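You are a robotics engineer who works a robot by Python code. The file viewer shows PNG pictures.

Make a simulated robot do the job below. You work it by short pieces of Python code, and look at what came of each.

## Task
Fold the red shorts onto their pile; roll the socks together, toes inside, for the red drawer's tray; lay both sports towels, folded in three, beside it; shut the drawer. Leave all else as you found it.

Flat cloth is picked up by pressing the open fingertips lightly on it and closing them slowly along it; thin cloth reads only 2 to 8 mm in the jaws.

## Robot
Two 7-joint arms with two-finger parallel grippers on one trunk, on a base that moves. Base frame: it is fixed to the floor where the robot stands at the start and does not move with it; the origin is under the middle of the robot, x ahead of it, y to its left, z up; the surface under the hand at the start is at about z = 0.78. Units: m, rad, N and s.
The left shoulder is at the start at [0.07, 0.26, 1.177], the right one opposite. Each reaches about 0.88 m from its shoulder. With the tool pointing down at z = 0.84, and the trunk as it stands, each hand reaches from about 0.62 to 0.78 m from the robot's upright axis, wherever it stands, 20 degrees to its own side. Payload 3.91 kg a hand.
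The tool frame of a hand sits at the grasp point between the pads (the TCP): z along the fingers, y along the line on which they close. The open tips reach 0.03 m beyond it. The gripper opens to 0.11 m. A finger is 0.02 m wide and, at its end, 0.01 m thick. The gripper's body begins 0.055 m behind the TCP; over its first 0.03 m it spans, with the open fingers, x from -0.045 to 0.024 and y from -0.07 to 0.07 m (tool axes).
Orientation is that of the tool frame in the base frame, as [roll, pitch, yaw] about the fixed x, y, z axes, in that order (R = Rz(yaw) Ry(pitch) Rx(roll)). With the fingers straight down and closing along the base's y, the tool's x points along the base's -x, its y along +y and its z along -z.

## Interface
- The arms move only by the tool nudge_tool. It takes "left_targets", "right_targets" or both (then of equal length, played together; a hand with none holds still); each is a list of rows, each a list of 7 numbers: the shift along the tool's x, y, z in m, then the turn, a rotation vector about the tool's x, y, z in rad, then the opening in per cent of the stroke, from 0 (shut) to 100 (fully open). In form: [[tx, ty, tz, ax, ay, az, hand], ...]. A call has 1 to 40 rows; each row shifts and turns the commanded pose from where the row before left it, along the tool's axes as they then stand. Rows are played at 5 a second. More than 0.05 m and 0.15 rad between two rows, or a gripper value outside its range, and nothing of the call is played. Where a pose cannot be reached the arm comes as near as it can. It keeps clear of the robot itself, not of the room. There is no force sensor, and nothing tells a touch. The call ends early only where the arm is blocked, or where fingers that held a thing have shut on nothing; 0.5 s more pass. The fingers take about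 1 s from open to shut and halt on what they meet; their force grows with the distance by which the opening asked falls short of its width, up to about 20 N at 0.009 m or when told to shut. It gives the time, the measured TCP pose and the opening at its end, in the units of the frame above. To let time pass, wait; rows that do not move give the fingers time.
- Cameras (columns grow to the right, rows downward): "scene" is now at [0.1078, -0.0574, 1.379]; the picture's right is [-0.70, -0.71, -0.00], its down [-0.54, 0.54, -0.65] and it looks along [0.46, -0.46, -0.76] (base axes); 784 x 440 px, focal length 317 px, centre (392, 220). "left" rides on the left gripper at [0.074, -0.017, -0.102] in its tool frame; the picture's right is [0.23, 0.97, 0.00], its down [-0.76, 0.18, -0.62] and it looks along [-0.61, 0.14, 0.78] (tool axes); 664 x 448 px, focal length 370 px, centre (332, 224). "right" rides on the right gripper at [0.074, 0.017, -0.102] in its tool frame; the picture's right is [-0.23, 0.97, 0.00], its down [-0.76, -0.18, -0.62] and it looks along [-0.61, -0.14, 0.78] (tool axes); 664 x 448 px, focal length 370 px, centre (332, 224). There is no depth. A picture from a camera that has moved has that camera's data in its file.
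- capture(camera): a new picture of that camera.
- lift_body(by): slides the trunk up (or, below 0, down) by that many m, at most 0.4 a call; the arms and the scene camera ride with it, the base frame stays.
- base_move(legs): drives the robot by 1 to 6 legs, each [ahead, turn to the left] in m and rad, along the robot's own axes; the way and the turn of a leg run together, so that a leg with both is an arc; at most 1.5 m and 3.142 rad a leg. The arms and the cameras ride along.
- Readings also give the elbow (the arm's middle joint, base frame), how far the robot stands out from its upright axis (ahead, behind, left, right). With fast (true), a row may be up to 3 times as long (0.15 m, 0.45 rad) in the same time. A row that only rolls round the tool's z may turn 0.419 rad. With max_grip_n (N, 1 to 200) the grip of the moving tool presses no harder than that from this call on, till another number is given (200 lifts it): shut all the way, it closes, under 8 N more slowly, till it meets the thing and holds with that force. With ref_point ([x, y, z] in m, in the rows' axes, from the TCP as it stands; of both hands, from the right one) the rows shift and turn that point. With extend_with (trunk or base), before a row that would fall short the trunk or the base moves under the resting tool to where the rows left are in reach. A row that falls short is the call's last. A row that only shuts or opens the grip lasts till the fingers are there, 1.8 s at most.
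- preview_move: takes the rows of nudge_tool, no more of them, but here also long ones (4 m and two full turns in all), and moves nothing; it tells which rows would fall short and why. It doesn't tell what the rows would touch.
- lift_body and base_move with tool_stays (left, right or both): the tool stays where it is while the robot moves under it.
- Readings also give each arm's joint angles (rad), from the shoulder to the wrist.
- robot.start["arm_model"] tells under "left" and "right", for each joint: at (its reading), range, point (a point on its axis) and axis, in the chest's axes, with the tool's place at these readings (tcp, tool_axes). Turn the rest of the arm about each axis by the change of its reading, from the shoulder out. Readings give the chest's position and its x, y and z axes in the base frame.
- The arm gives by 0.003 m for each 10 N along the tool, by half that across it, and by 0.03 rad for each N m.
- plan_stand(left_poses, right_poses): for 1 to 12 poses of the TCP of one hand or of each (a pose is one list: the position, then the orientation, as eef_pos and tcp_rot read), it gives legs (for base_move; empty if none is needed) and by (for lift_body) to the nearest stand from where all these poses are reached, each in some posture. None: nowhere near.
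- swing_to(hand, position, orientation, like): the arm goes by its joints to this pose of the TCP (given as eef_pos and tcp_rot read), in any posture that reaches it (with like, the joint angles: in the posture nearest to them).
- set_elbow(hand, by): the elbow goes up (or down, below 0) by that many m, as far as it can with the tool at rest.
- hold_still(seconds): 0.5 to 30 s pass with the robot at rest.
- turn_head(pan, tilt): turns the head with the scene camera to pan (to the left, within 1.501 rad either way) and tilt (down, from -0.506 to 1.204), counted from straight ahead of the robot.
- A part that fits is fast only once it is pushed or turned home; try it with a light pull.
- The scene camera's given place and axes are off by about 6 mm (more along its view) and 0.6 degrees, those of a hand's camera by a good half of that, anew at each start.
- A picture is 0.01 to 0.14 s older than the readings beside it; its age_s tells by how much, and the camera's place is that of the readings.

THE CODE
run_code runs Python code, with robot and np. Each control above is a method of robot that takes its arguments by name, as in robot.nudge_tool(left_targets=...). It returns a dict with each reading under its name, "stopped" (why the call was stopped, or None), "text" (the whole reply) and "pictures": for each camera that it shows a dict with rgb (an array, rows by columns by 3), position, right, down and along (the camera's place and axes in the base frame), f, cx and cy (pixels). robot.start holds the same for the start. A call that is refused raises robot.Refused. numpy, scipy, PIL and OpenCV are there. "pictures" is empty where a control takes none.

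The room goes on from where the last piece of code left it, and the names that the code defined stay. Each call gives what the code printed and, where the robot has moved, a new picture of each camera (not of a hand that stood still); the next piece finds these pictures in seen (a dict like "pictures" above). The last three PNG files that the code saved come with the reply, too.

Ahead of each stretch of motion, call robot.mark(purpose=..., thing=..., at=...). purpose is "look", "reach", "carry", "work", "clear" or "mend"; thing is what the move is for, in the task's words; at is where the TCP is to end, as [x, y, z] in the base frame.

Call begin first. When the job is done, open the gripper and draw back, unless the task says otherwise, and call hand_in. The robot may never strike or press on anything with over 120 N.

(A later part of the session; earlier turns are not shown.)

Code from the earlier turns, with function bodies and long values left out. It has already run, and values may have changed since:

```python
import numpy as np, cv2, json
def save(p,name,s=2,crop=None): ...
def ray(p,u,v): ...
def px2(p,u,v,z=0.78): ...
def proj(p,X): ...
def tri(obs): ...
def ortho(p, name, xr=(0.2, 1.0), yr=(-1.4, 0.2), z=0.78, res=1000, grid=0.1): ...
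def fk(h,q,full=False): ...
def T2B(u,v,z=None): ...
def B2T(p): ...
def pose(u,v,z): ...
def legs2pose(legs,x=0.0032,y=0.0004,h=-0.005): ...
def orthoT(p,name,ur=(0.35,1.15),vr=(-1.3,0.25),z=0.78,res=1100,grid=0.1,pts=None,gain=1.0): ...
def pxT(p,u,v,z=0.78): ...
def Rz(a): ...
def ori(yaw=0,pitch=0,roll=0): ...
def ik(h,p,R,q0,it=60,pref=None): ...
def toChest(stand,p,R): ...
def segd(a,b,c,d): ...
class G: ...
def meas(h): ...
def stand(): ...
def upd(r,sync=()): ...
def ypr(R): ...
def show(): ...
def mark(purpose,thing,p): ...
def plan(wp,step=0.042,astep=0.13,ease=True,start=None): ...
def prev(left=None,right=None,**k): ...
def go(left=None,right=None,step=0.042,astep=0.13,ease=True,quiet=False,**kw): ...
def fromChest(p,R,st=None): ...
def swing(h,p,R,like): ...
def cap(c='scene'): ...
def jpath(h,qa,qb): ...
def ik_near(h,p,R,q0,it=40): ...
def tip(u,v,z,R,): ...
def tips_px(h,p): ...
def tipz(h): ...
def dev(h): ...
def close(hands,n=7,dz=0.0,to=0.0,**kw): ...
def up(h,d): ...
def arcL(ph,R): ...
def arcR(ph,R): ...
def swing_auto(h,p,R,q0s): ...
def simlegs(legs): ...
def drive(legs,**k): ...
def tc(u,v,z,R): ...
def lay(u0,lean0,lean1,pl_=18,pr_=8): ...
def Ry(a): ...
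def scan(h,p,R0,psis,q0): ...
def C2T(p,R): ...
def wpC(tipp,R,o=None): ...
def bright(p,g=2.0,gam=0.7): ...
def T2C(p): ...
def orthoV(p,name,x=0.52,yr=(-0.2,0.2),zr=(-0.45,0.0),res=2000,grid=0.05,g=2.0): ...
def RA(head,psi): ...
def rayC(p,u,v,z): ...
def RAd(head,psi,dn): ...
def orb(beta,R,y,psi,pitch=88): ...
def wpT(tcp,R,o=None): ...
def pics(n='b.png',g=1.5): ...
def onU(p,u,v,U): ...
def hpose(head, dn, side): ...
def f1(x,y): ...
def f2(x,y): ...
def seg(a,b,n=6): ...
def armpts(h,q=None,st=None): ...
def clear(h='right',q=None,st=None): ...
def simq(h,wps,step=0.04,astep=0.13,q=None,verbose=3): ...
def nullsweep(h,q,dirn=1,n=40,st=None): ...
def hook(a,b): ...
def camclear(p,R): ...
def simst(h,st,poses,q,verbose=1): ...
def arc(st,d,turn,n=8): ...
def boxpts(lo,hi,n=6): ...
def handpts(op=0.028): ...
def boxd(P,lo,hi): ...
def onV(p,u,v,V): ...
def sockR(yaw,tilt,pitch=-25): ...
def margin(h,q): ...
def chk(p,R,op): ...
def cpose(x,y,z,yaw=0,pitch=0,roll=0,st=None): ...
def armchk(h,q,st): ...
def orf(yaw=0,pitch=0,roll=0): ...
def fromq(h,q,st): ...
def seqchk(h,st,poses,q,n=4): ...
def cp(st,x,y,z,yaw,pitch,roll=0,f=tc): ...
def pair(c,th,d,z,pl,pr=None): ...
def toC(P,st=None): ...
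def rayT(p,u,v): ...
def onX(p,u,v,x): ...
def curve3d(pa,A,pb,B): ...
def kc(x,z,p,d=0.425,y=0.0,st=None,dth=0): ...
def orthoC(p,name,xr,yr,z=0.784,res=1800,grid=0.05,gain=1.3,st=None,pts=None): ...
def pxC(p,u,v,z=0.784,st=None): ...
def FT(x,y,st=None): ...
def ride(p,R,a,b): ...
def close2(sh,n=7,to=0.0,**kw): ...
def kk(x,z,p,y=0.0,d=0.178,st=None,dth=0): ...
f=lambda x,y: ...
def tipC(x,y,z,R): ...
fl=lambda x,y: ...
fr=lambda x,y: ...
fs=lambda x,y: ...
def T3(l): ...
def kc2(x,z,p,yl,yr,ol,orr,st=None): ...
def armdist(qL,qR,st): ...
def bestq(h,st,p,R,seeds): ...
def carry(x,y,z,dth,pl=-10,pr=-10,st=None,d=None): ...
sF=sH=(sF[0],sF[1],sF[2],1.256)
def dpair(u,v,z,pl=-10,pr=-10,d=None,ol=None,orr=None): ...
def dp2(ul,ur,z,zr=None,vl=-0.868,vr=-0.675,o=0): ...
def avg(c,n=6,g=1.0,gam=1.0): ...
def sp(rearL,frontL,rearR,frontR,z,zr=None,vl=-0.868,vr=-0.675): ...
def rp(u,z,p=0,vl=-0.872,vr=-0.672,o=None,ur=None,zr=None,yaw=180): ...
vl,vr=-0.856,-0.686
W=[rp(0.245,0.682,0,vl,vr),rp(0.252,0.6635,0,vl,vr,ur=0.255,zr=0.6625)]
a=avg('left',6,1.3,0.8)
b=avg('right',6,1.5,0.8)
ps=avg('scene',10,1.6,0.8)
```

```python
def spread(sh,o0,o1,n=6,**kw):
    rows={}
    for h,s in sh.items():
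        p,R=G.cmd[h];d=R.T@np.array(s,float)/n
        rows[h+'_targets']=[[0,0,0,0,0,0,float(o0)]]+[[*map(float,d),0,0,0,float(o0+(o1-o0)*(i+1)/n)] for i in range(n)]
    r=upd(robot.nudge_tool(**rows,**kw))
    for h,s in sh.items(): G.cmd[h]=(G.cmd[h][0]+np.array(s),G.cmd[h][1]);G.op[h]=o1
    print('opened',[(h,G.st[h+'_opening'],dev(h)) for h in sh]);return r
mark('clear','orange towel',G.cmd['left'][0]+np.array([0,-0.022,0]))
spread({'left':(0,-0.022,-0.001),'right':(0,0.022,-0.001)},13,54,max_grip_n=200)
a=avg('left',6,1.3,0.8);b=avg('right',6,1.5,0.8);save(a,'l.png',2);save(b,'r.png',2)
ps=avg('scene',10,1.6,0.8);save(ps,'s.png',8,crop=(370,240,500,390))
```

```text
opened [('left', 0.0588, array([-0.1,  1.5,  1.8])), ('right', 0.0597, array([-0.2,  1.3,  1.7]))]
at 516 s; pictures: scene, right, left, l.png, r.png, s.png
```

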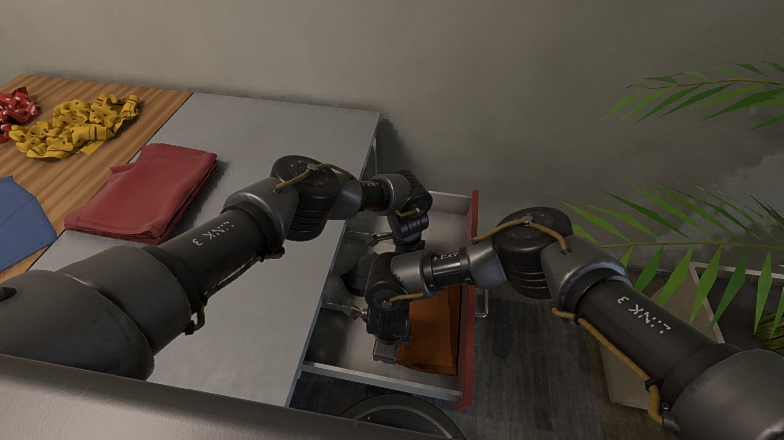

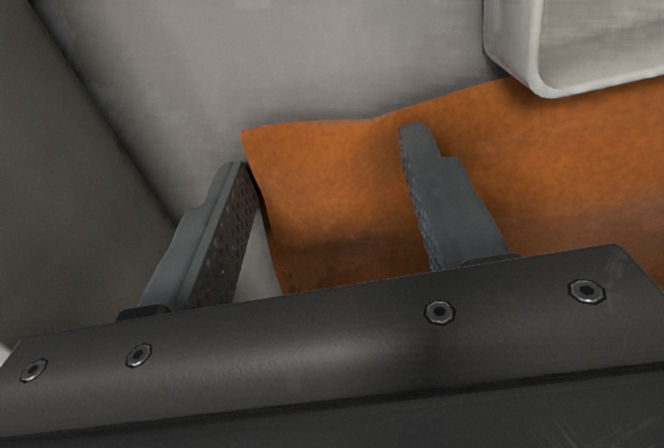

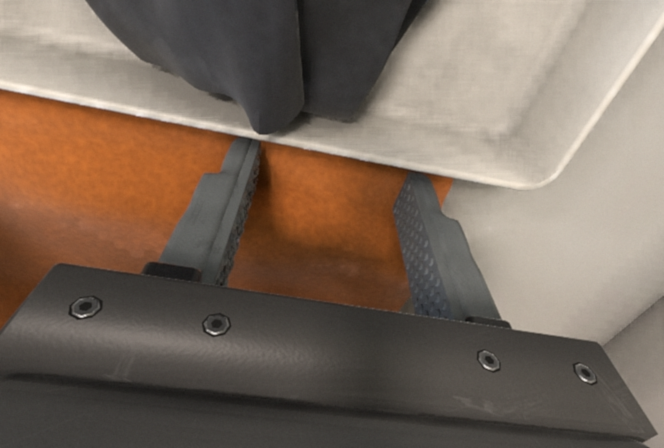

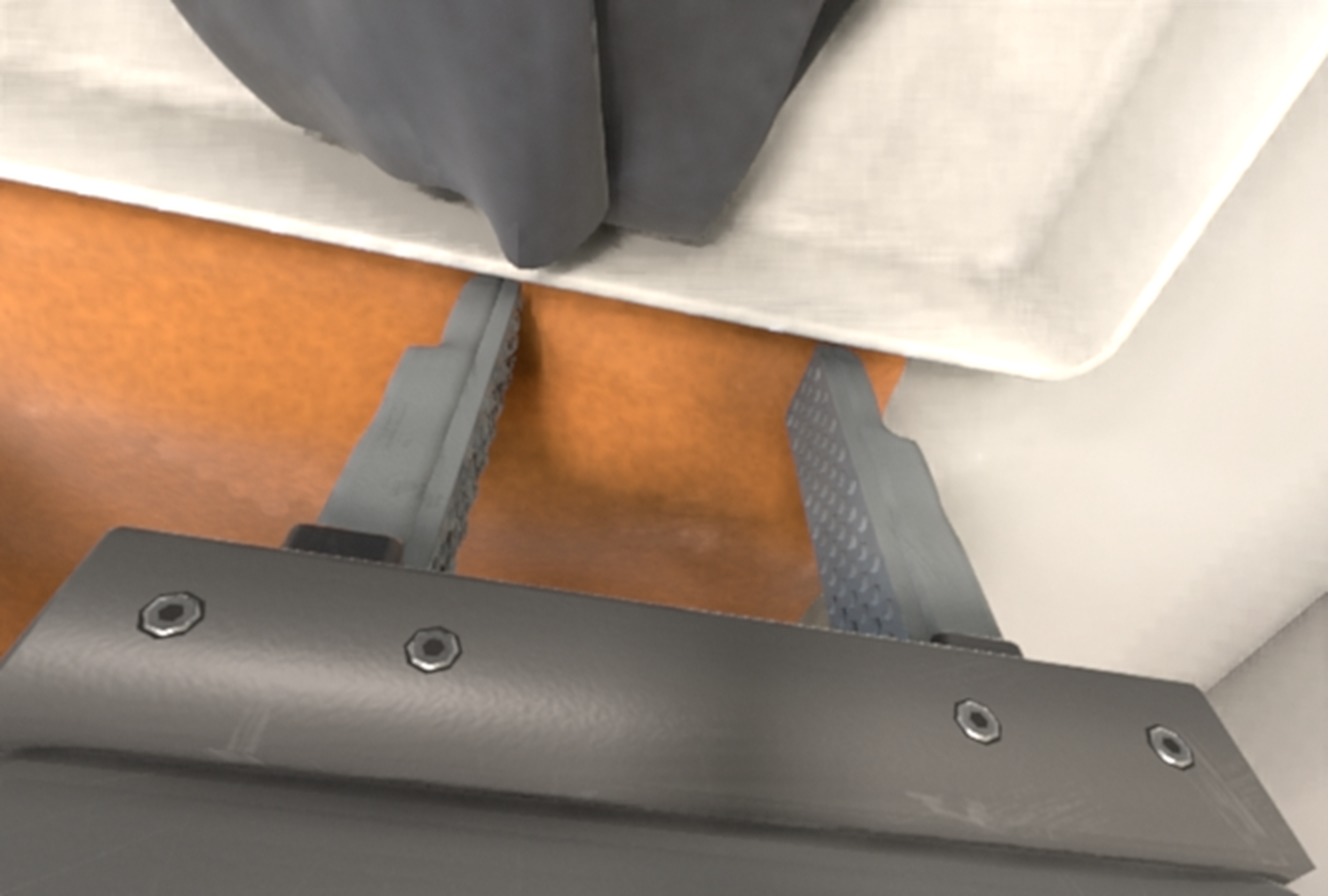

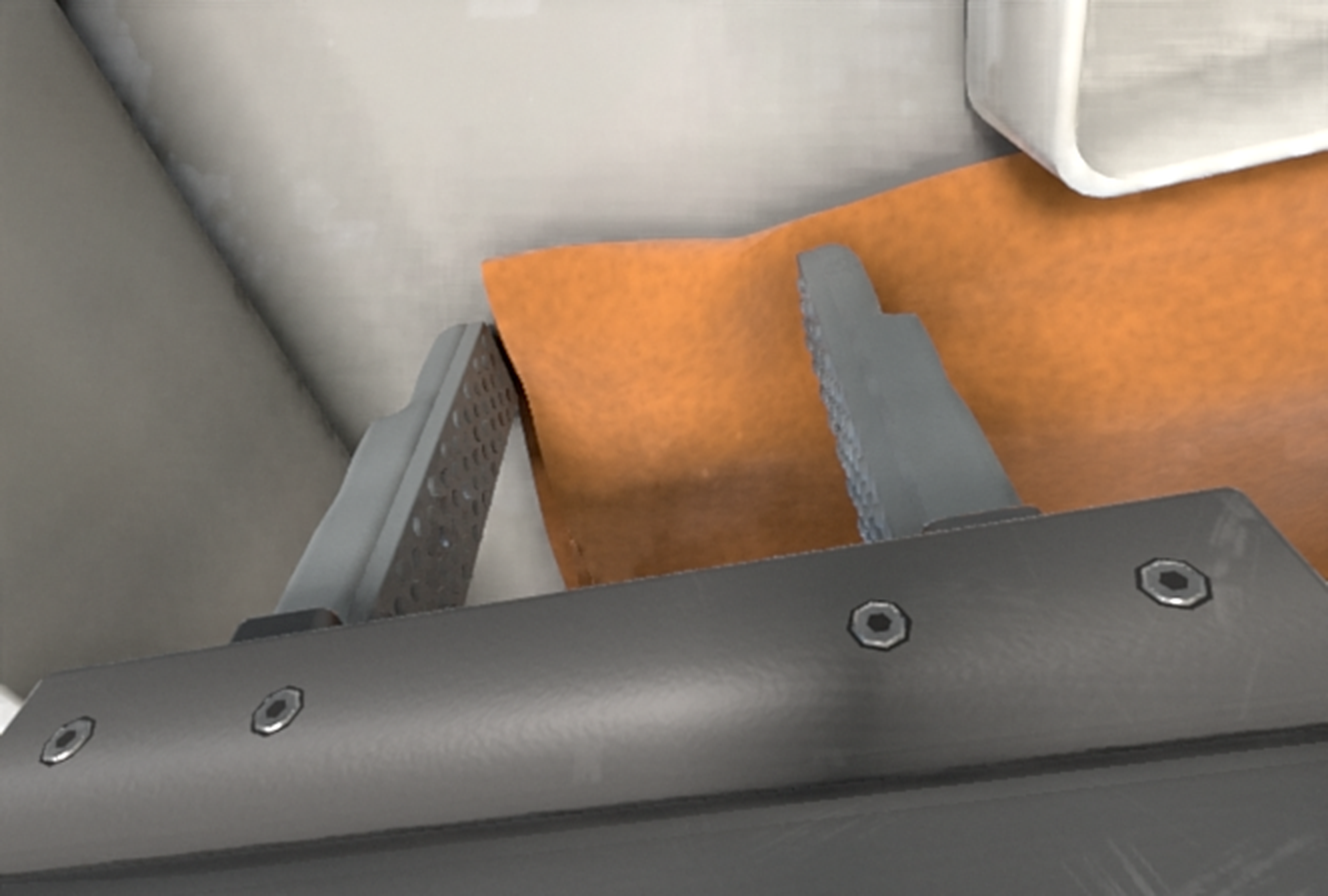

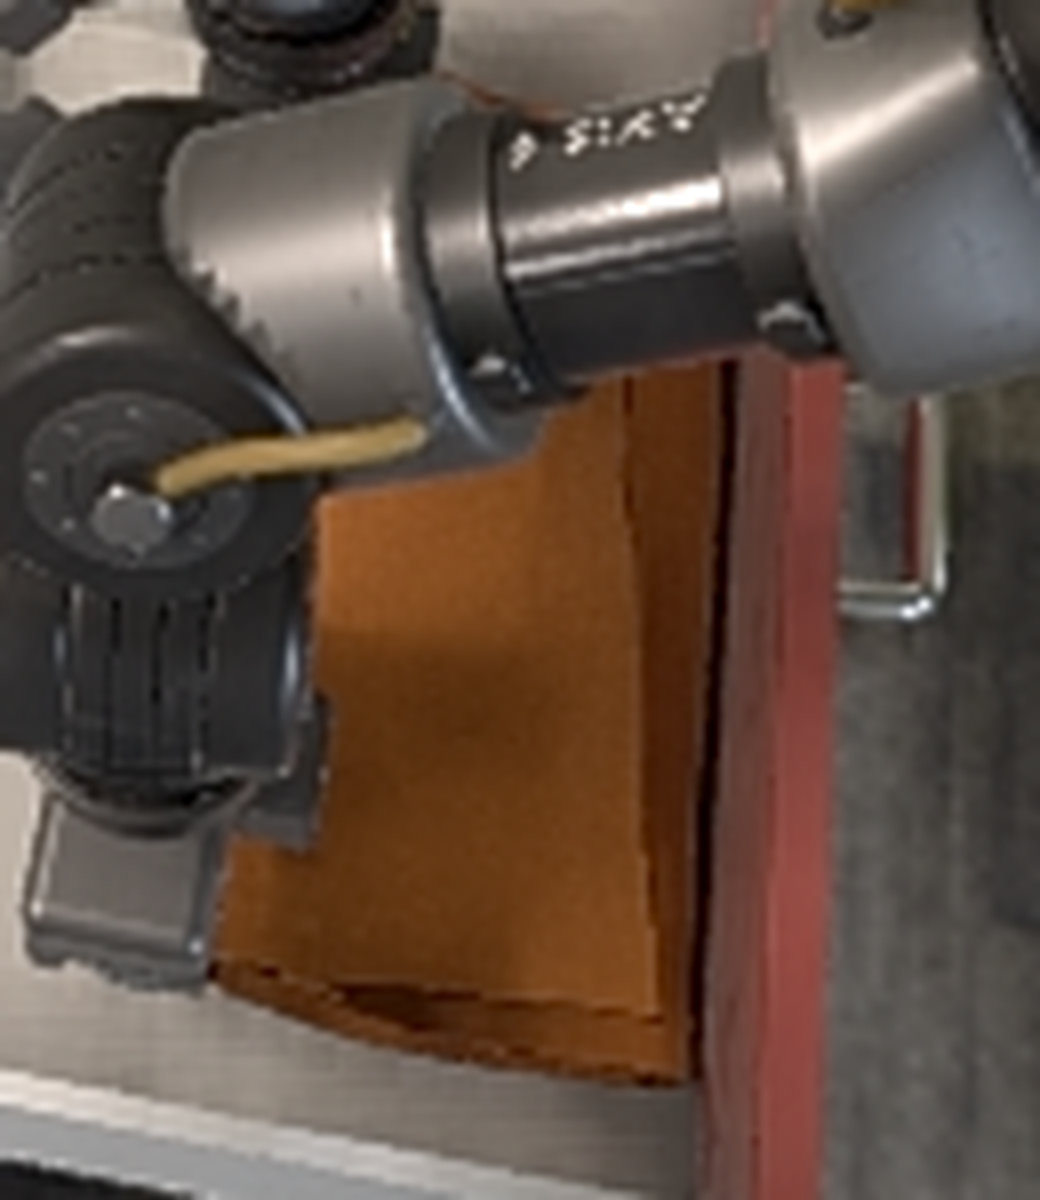

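```python
W=[rp(0.245,0.72,0,-0.876,-0.664),rp(0.235,0.87,0,-0.87,-0.665)]
mark('clear','orange towel',W[-1][0][0])
go(left=[w[0] for w in W],right=[w[1] for w in W])
a=avg('left',6,1.3,0.8);b=avg('right',6,1.5,0.8);save(a,'l.png',2);save(b,'r.png',2)
ps=avg('scene',10,1.6,0.8);save(ps,'s.png',8,crop=(370,240,500,390))
```

```text
t 518.6 stand [  0.189  -0.344 -88.223   1.256]
  left [ 0.2356 -0.8695  0.8994] [ 1.799e+02  4.000e-01 -1.000e-01] open 0.0594 dev [ 0.6  0.5 -0.6] q [ 1.56  0.03 -1.9   1.41 -1.24  0.04  1.36] elb [ 0.44 -0.79  1.24]
  right [ 0.2348 -0.6632  0.8994] [ 1.799e+02 -0.000e+00  1.000e-01] open 0.0594 dev [-0.2  1.8 -0.6] q [ 1.57 -0.21 -1.92  1.98 -1.25 -0.14 -0.94] elb [ 0.05 -0.78  1.24]
at 519 s; pictures: scene, right, left, l.png, r.png, s.png
```

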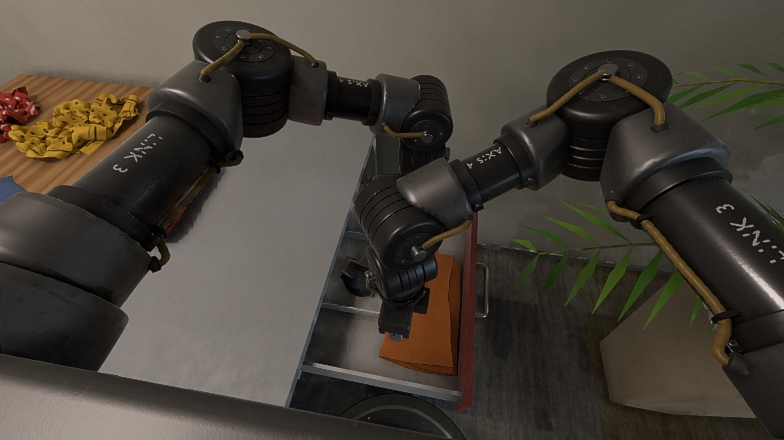

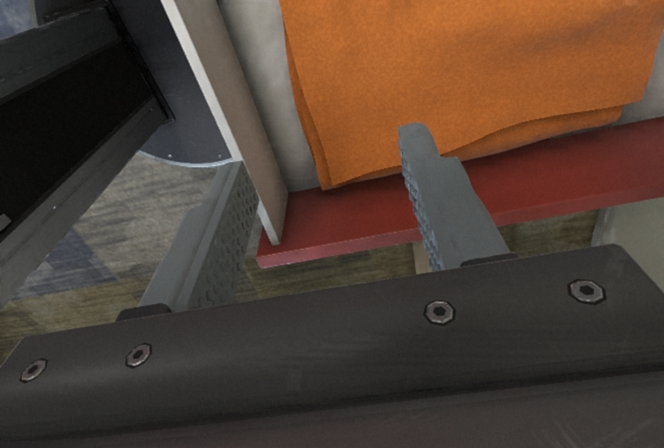

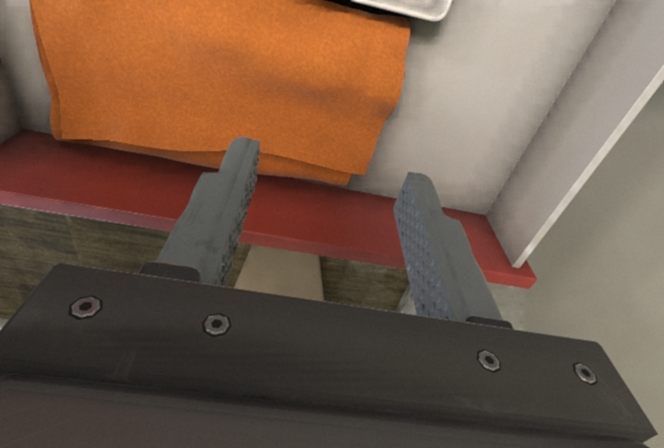

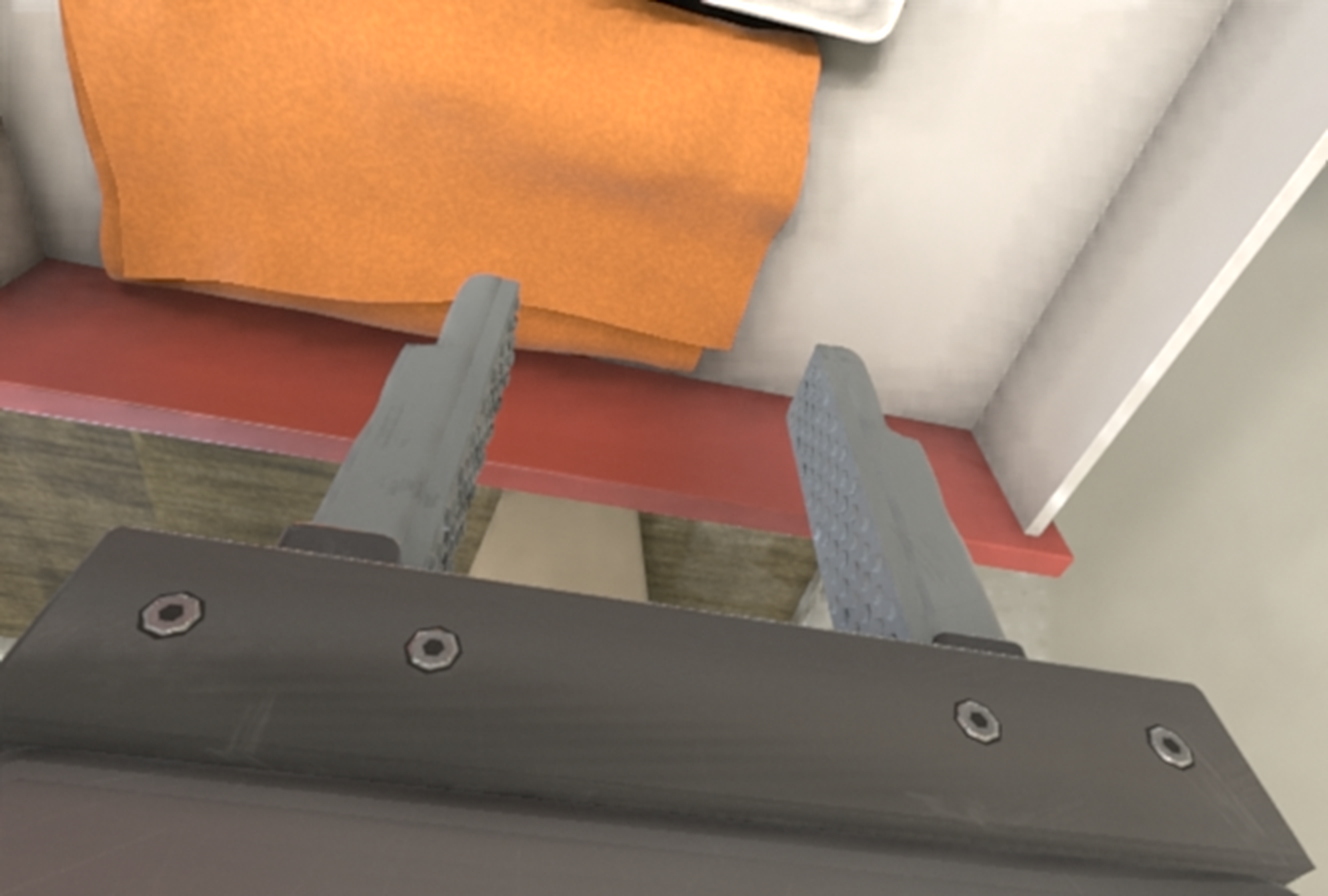

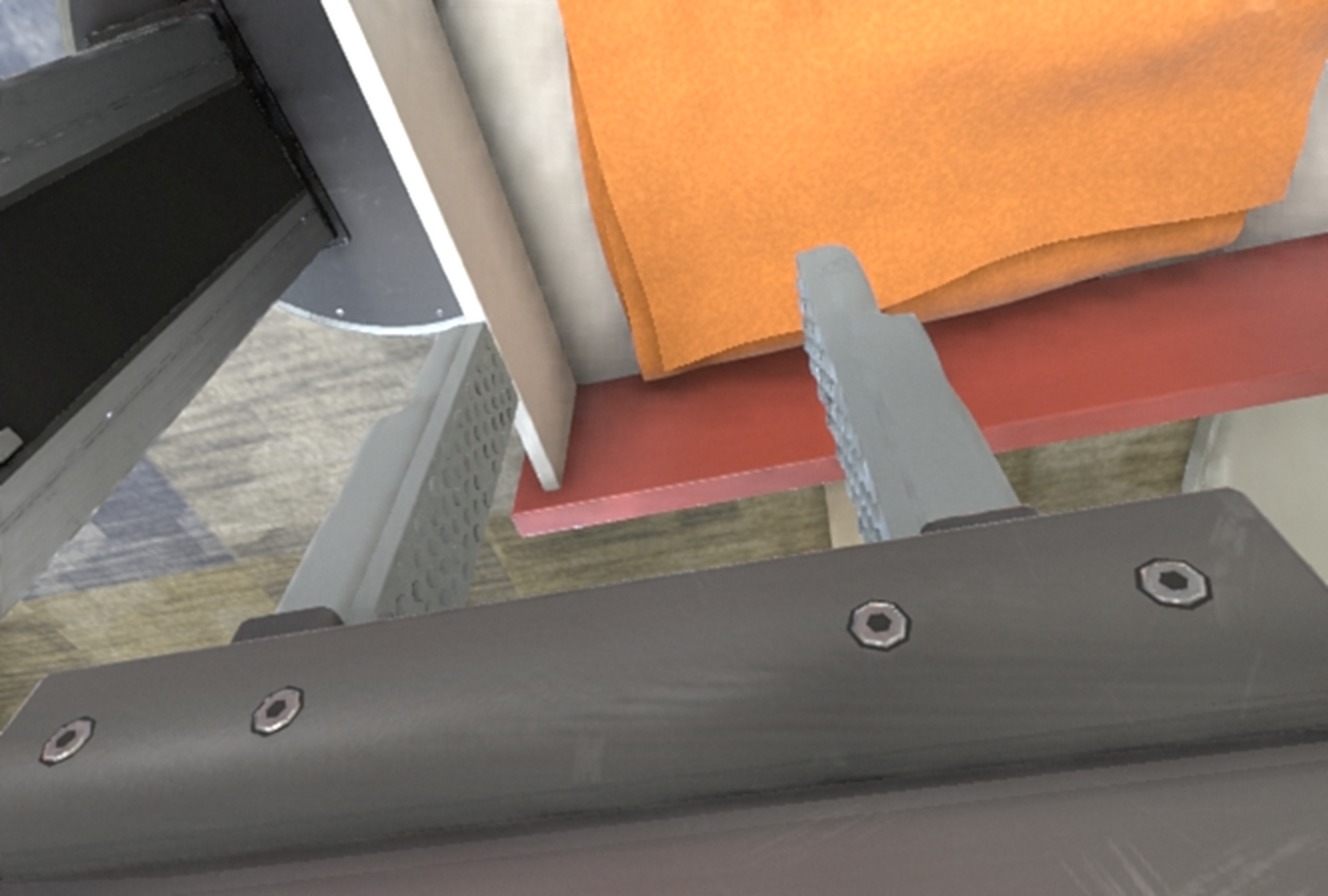

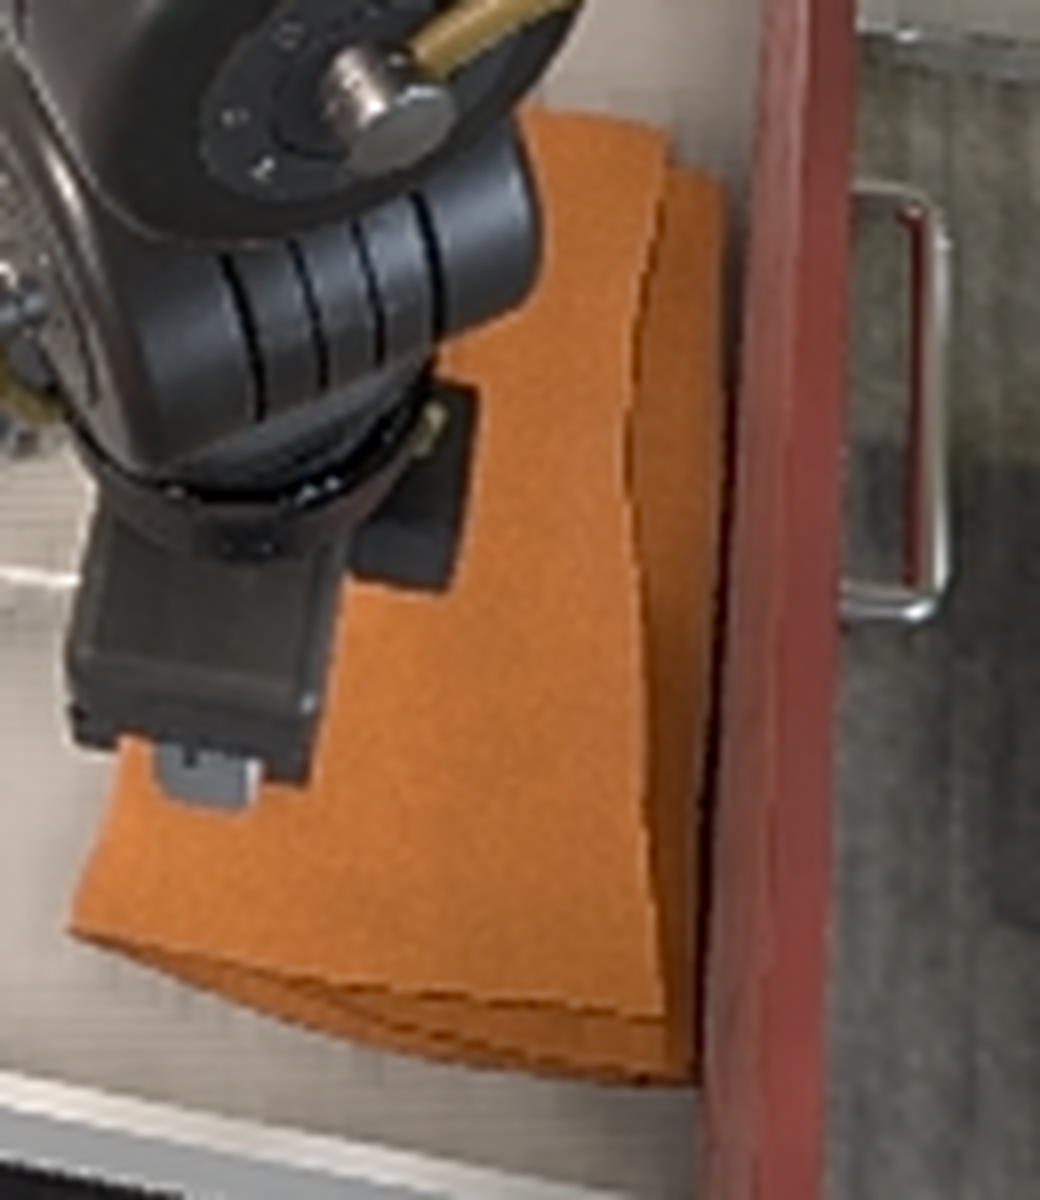

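```python
print(sF,sH)
qL0=np.array(G.st['left_joint angles']);qR0=np.array(G.st['right_joint angles'])
for st in ((0.19,-0.344,-88,1.255),(0.24,-0.36,-88,1.255),(0.24,-0.36,-80,1.255)):
    print(st)
    def PS(v): return [(nm,tc(u,v,z,ori(180,p)),ori(180,p)) for nm,u,z,p in (('carry',0.2,0.97,0),('over',0.13,0.87,8),('drape',0.13,0.82,8),('mid',0.2,0.73,4),('down',0.252,0.675,0))]
    ql=seqchk('left',st,PS(-0.686),[1.57,-0.1,-1.92,1.98,-1.25,-0.14,1.6])
    qr=seqchk('right',st,PS(-0.856),[1.56,-0.1,-1.9,1.41,-1.24,0.04,-1.4])
    print(armdist(ql,qr,st))
```

```text
(np.float64(0.2632460656914607), np.float64(-0.2298741370793313), np.float64(-10.472396214971281), 1.256) (np.float64(0.2632460656914607), np.float64(-0.2298741370793313), np.float64(-10.472396214971281), 1.256)
(0.19, -0.344, -88, 1.255)
  l carry 0.0 m 0.12 [ 1.75 -0.06 -1.72  2.13 -1.34  0.07  2.15] [ 0.41 -0.78  1.32]
  l over 0.0 m 0.15 [ 1.51 -0.15 -1.85  1.9  -1.2  -0.2   1.99] [ 0.38 -0.78  1.22]
  l drape 0.0 m 0.24 [ 1.41 -0.16 -1.94  1.81 -1.14 -0.28  1.89] [ 0.38 -0.77  1.19]
  l mid 0.0 m 0.27 [ 1.27 -0.05 -2.1   1.74 -1.04 -0.39  1.72] [ 0.42 -0.76  1.13]
  l down 0.0 m 0.37 [ 1.19  0.01 -2.19  1.65 -0.98 -0.43  1.6 ] [ 0.44 -0.75  1.1 ]
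  r carry 0.0 m 0.15 [ 1.76 -0.   -1.83  1.52 -1.32  0.2  -1.59] [-0.02 -0.8   1.32]
  r over 0.0 m 0.15 [ 1.61  0.03 -2.    1.5  -1.29  0.06 -1.64] [-0.04 -0.8   1.26]
  r drape 0.0 m 0.19 [ 1.52  0.01 -2.05  1.41 -1.23  0.01 -1.68] [-0.03 -0.8   1.22]
  r mid 0.0 m 0.22 [ 1.32 -0.18 -2.13  1.03 -1.08  0.02 -1.82] [ 0.04 -0.77  1.15]
  r down 0.007 m 0.05 [ 1.16 -0.35 -2.23  0.61 -0.96  0.15 -1.96] [ 0.1  -0.73  1.1 ]
0.11225471256308171
(0.24, -0.36, -88, 1.255)
  l carry 0.0 m 0.11 [ 1.74 -0.2  -1.69  2.02 -1.36  0.08  2.19] [ 0.41 -0.78  1.31]
  l over 0.0 m 0.11 [ 1.51 -0.29 -1.86  1.79 -1.2  -0.18  2.02] [ 0.38 -0.78  1.22]
  l drape 0.0 m 0.1 [ 1.41 -0.3  -1.95  1.7  -1.13 -0.24  1.93] [ 0.38 -0.77  1.19]
  l mid 0.0 m 0.13 [ 1.27 -0.2  -2.12  1.66 -1.03 -0.35  1.8 ] [ 0.41 -0.77  1.13]
  l down 0.0 m 0.22 [ 1.19 -0.14 -2.23  1.58 -0.98 -0.39  1.7 ] [ 0.44 -0.76  1.1 ]
  r carry 0.0 m 0.14 [ 1.76  0.14 -1.82  1.72 -1.33  0.15 -1.53] [-0.03 -0.81  1.32]
  r over 0.0 m 0.15 [ 1.61  0.17 -1.99  1.68 -1.3  -0.01 -1.61] [-0.04 -0.82  1.26]
  r drape 0.0 m 0.18 [ 1.52  0.15 -2.04  1.59 -1.24 -0.07 -1.66] [-0.03 -0.82  1.22]
  r mid 0.0 m 0.26 [ 1.33 -0.02 -2.09  1.26 -1.09 -0.1  -1.78] [ 0.03 -0.8   1.15]
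  r down 0.0 m 0.25 [ 1.2  -0.15 -2.13  0.97 -0.96 -0.04 -1.89] [ 0.08 -0.77  1.11]
0.13478855657488176
(0.24, -0.36, -80, 1.255)
  l carry 0.0 m 0.08 [ 1.74 -0.32 -1.68  1.89 -1.36  0.1   2.04] [ 0.42 -0.75  1.31]
  l over 0.028 m 0.05 [ 1.46 -0.35 -1.81  1.65 -1.25 -0.16  1.86] [ 0.41 -0.75  1.21]
  l drape 0.026 m 0.05 [ 1.27 -0.35 -1.8   1.54 -1.3  -0.3   1.72] [ 0.41 -0.73  1.15]
  l mid 0.0 m 0.05 [ 1.15 -0.26 -1.96  1.5  -1.19 -0.39  1.58] [ 0.44 -0.72  1.1 ]
  l down 0.0 m 0.16 [ 1.08 -0.2  -2.06  1.44 -1.12 -0.42  1.48] [ 0.46 -0.71  1.07]
  r carry 0.0 m 0.12 [ 1.75  0.32 -1.81  1.89 -1.34  0.11 -1.41] [-0.03 -0.85  1.32]
  r over 0.0 m 0.12 [ 1.6   0.36 -1.97  1.84 -1.33 -0.07 -1.49] [-0.04 -0.85  1.25]
  r drape 0.0 m 0.15 [ 1.51  0.34 -2.01  1.75 -1.26 -0.14 -1.55] [-0.04 -0.85  1.22]
  r mid 0.0 m 0.24 [ 1.32  0.17 -2.04  1.44 -1.1  -0.19 -1.68] [ 0.02 -0.84  1.15]
  r down 0.0 m 0.4 [ 1.21  0.05 -2.06  1.18 -0.97 -0.16 -1.79] [ 0.06 -0.82  1.11]
0.14743242826307065
at 519 s; pictures: none, as the robot has not moved
```

```python
mark('reach','green towel',(0.66,-0.05,0.90))
drive([[-0.235,0],[-0.085,88.2]])
ps=avg('scene',10,1.2,0.9);save(ps,'s.png',2)
orthoT(ps,'o.png',ur=(0.6,1.12),vr=(-0.25,0.3),z=0.785,res=2000,grid=0.05)
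```

```text
-> 0.182 -0.11 -88.2
  -> 0.127 -0.056 -0.0
t 524.3 stand [ 0.129 -0.059  2.706  1.256]
  left [ 0.6501 -0.0051  0.8988] [-88.3   0.3  -0.2] open 0.0594 dev [0. 0. 0.] q [ 1.56  0.03 -1.9   1.41 -1.24  0.04  1.37] elb [0.56 0.2  1.24]
  right [ 0.4448 -0.0099  0.8997] [-88.8   0.1   0.1] open 0.0594 dev [0. 0. 0.] q [ 1.57 -0.21 -1.92  1.98 -1.25 -0.14 -0.94] elb [ 0.57 -0.19  1.24]
at 524 s; pictures: scene, right, left, s.png, o.png
```

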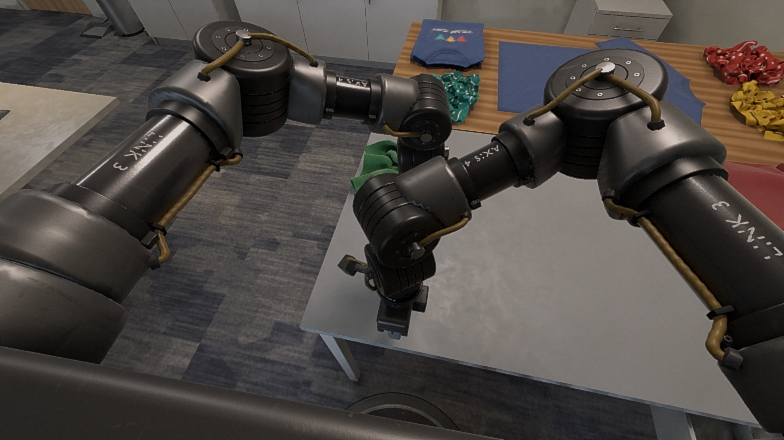

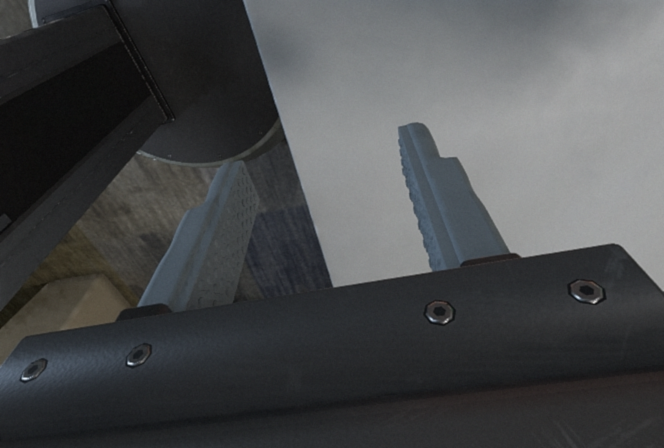

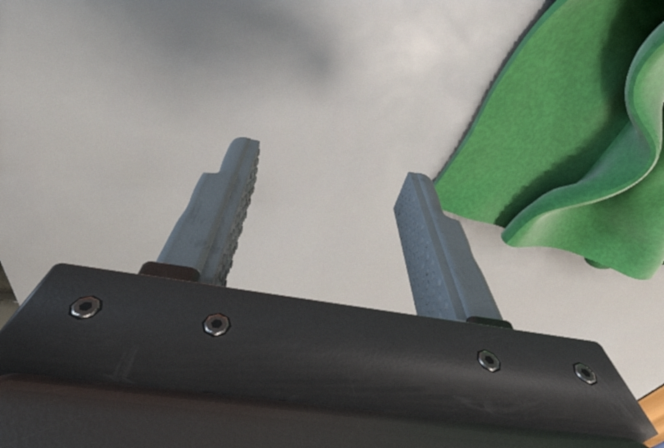

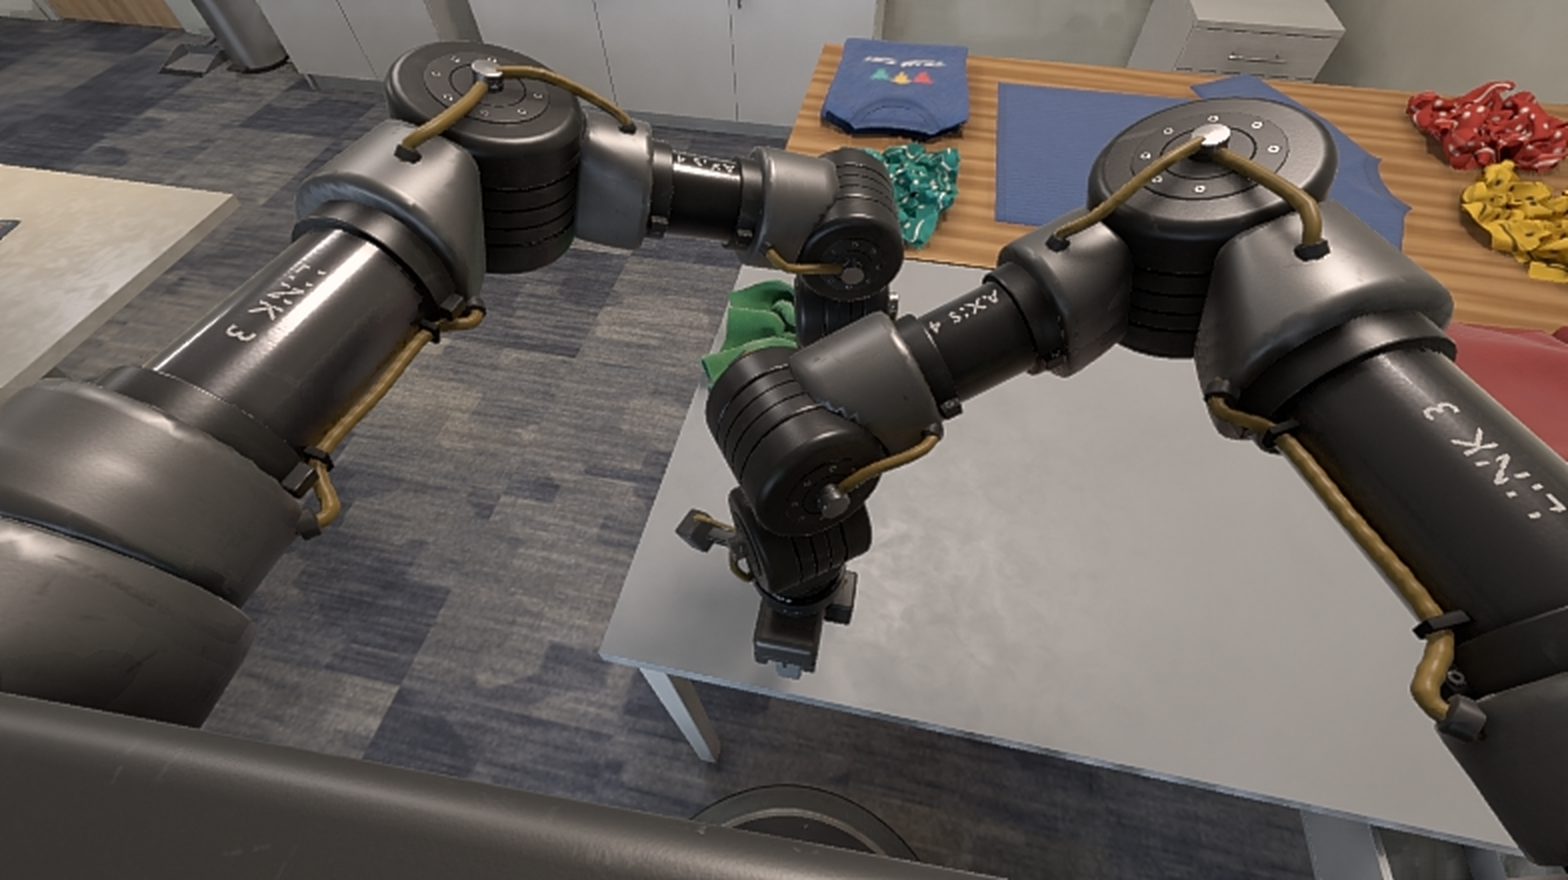

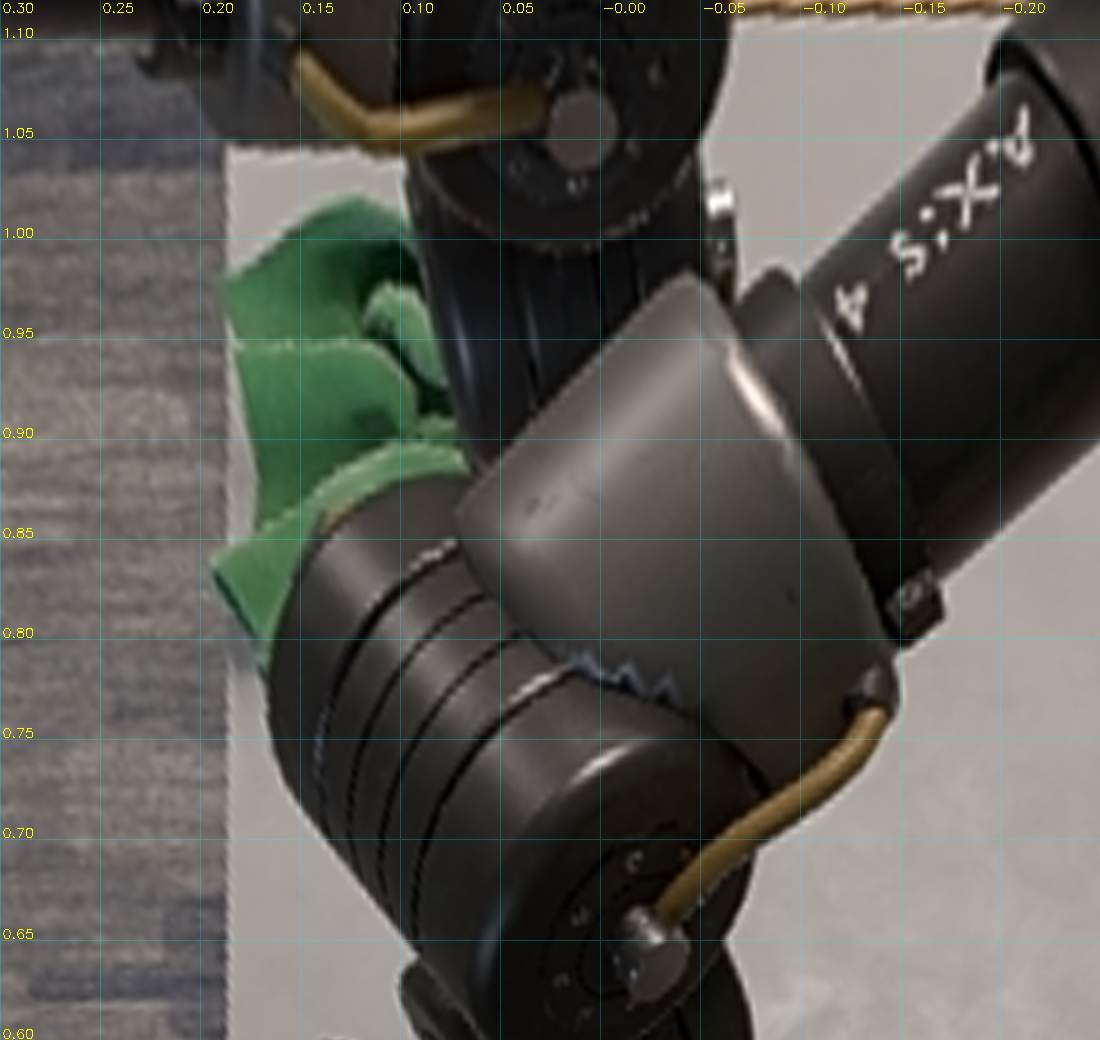

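```python
sF=sH=stand()
def hp(u,v,z,yaw=180,p=0,roll=0,o=None):
    R=ori(yaw,p,roll);return (tc(u,v,z,R),R,o)
WL=[hp(0.68,0.10,0.885,225,-8),hp(0.73,0.135,0.90,180,-18,o=44)]
WR=[hp(0.56,-0.08,0.885,225,-8),hp(0.73,-0.05,0.90,180,-18,o=44)]
mark('reach','green towel',WL[-1][0])
r=prev(left=WL,right=WR)
if 'every row' in r['text']:
    go(left=WL,right=WR)
    a=avg('left',6,1.2,0.9);b=avg('right',6,1.3,0.9);save(a,'l.png',2);save(b,'r.png',2)
    ps=avg('scene',10,1.3,0.9);save(ps,'s.png',5,crop=(310,100,530,260))
```

```text
14 rows: every row is in reach
t 528.4 stand [ 0.129 -0.059  2.706  1.256]
  left [0.7205 0.1356 0.9285] [-179.9  -18.3    0.2] open 0.048 dev [-0.2  0.6 -0. ] q [ 1.74  0.32 -2.17  1.64 -0.92 -0.18 -0.31] elb [0.54 0.31 1.3 ]
  right [ 0.7207 -0.05    0.9298] [ 1.799e+02 -1.790e+01 -1.000e-01] open 0.0495 dev [-0.1  0.   1.3] q [ 1.62 -0.01 -1.93  1.37 -1.18 -0.2  -0.12] elb [ 0.59 -0.26  1.26]
at 528 s; pictures: scene, right, left, l.png, r.png, s.png
```

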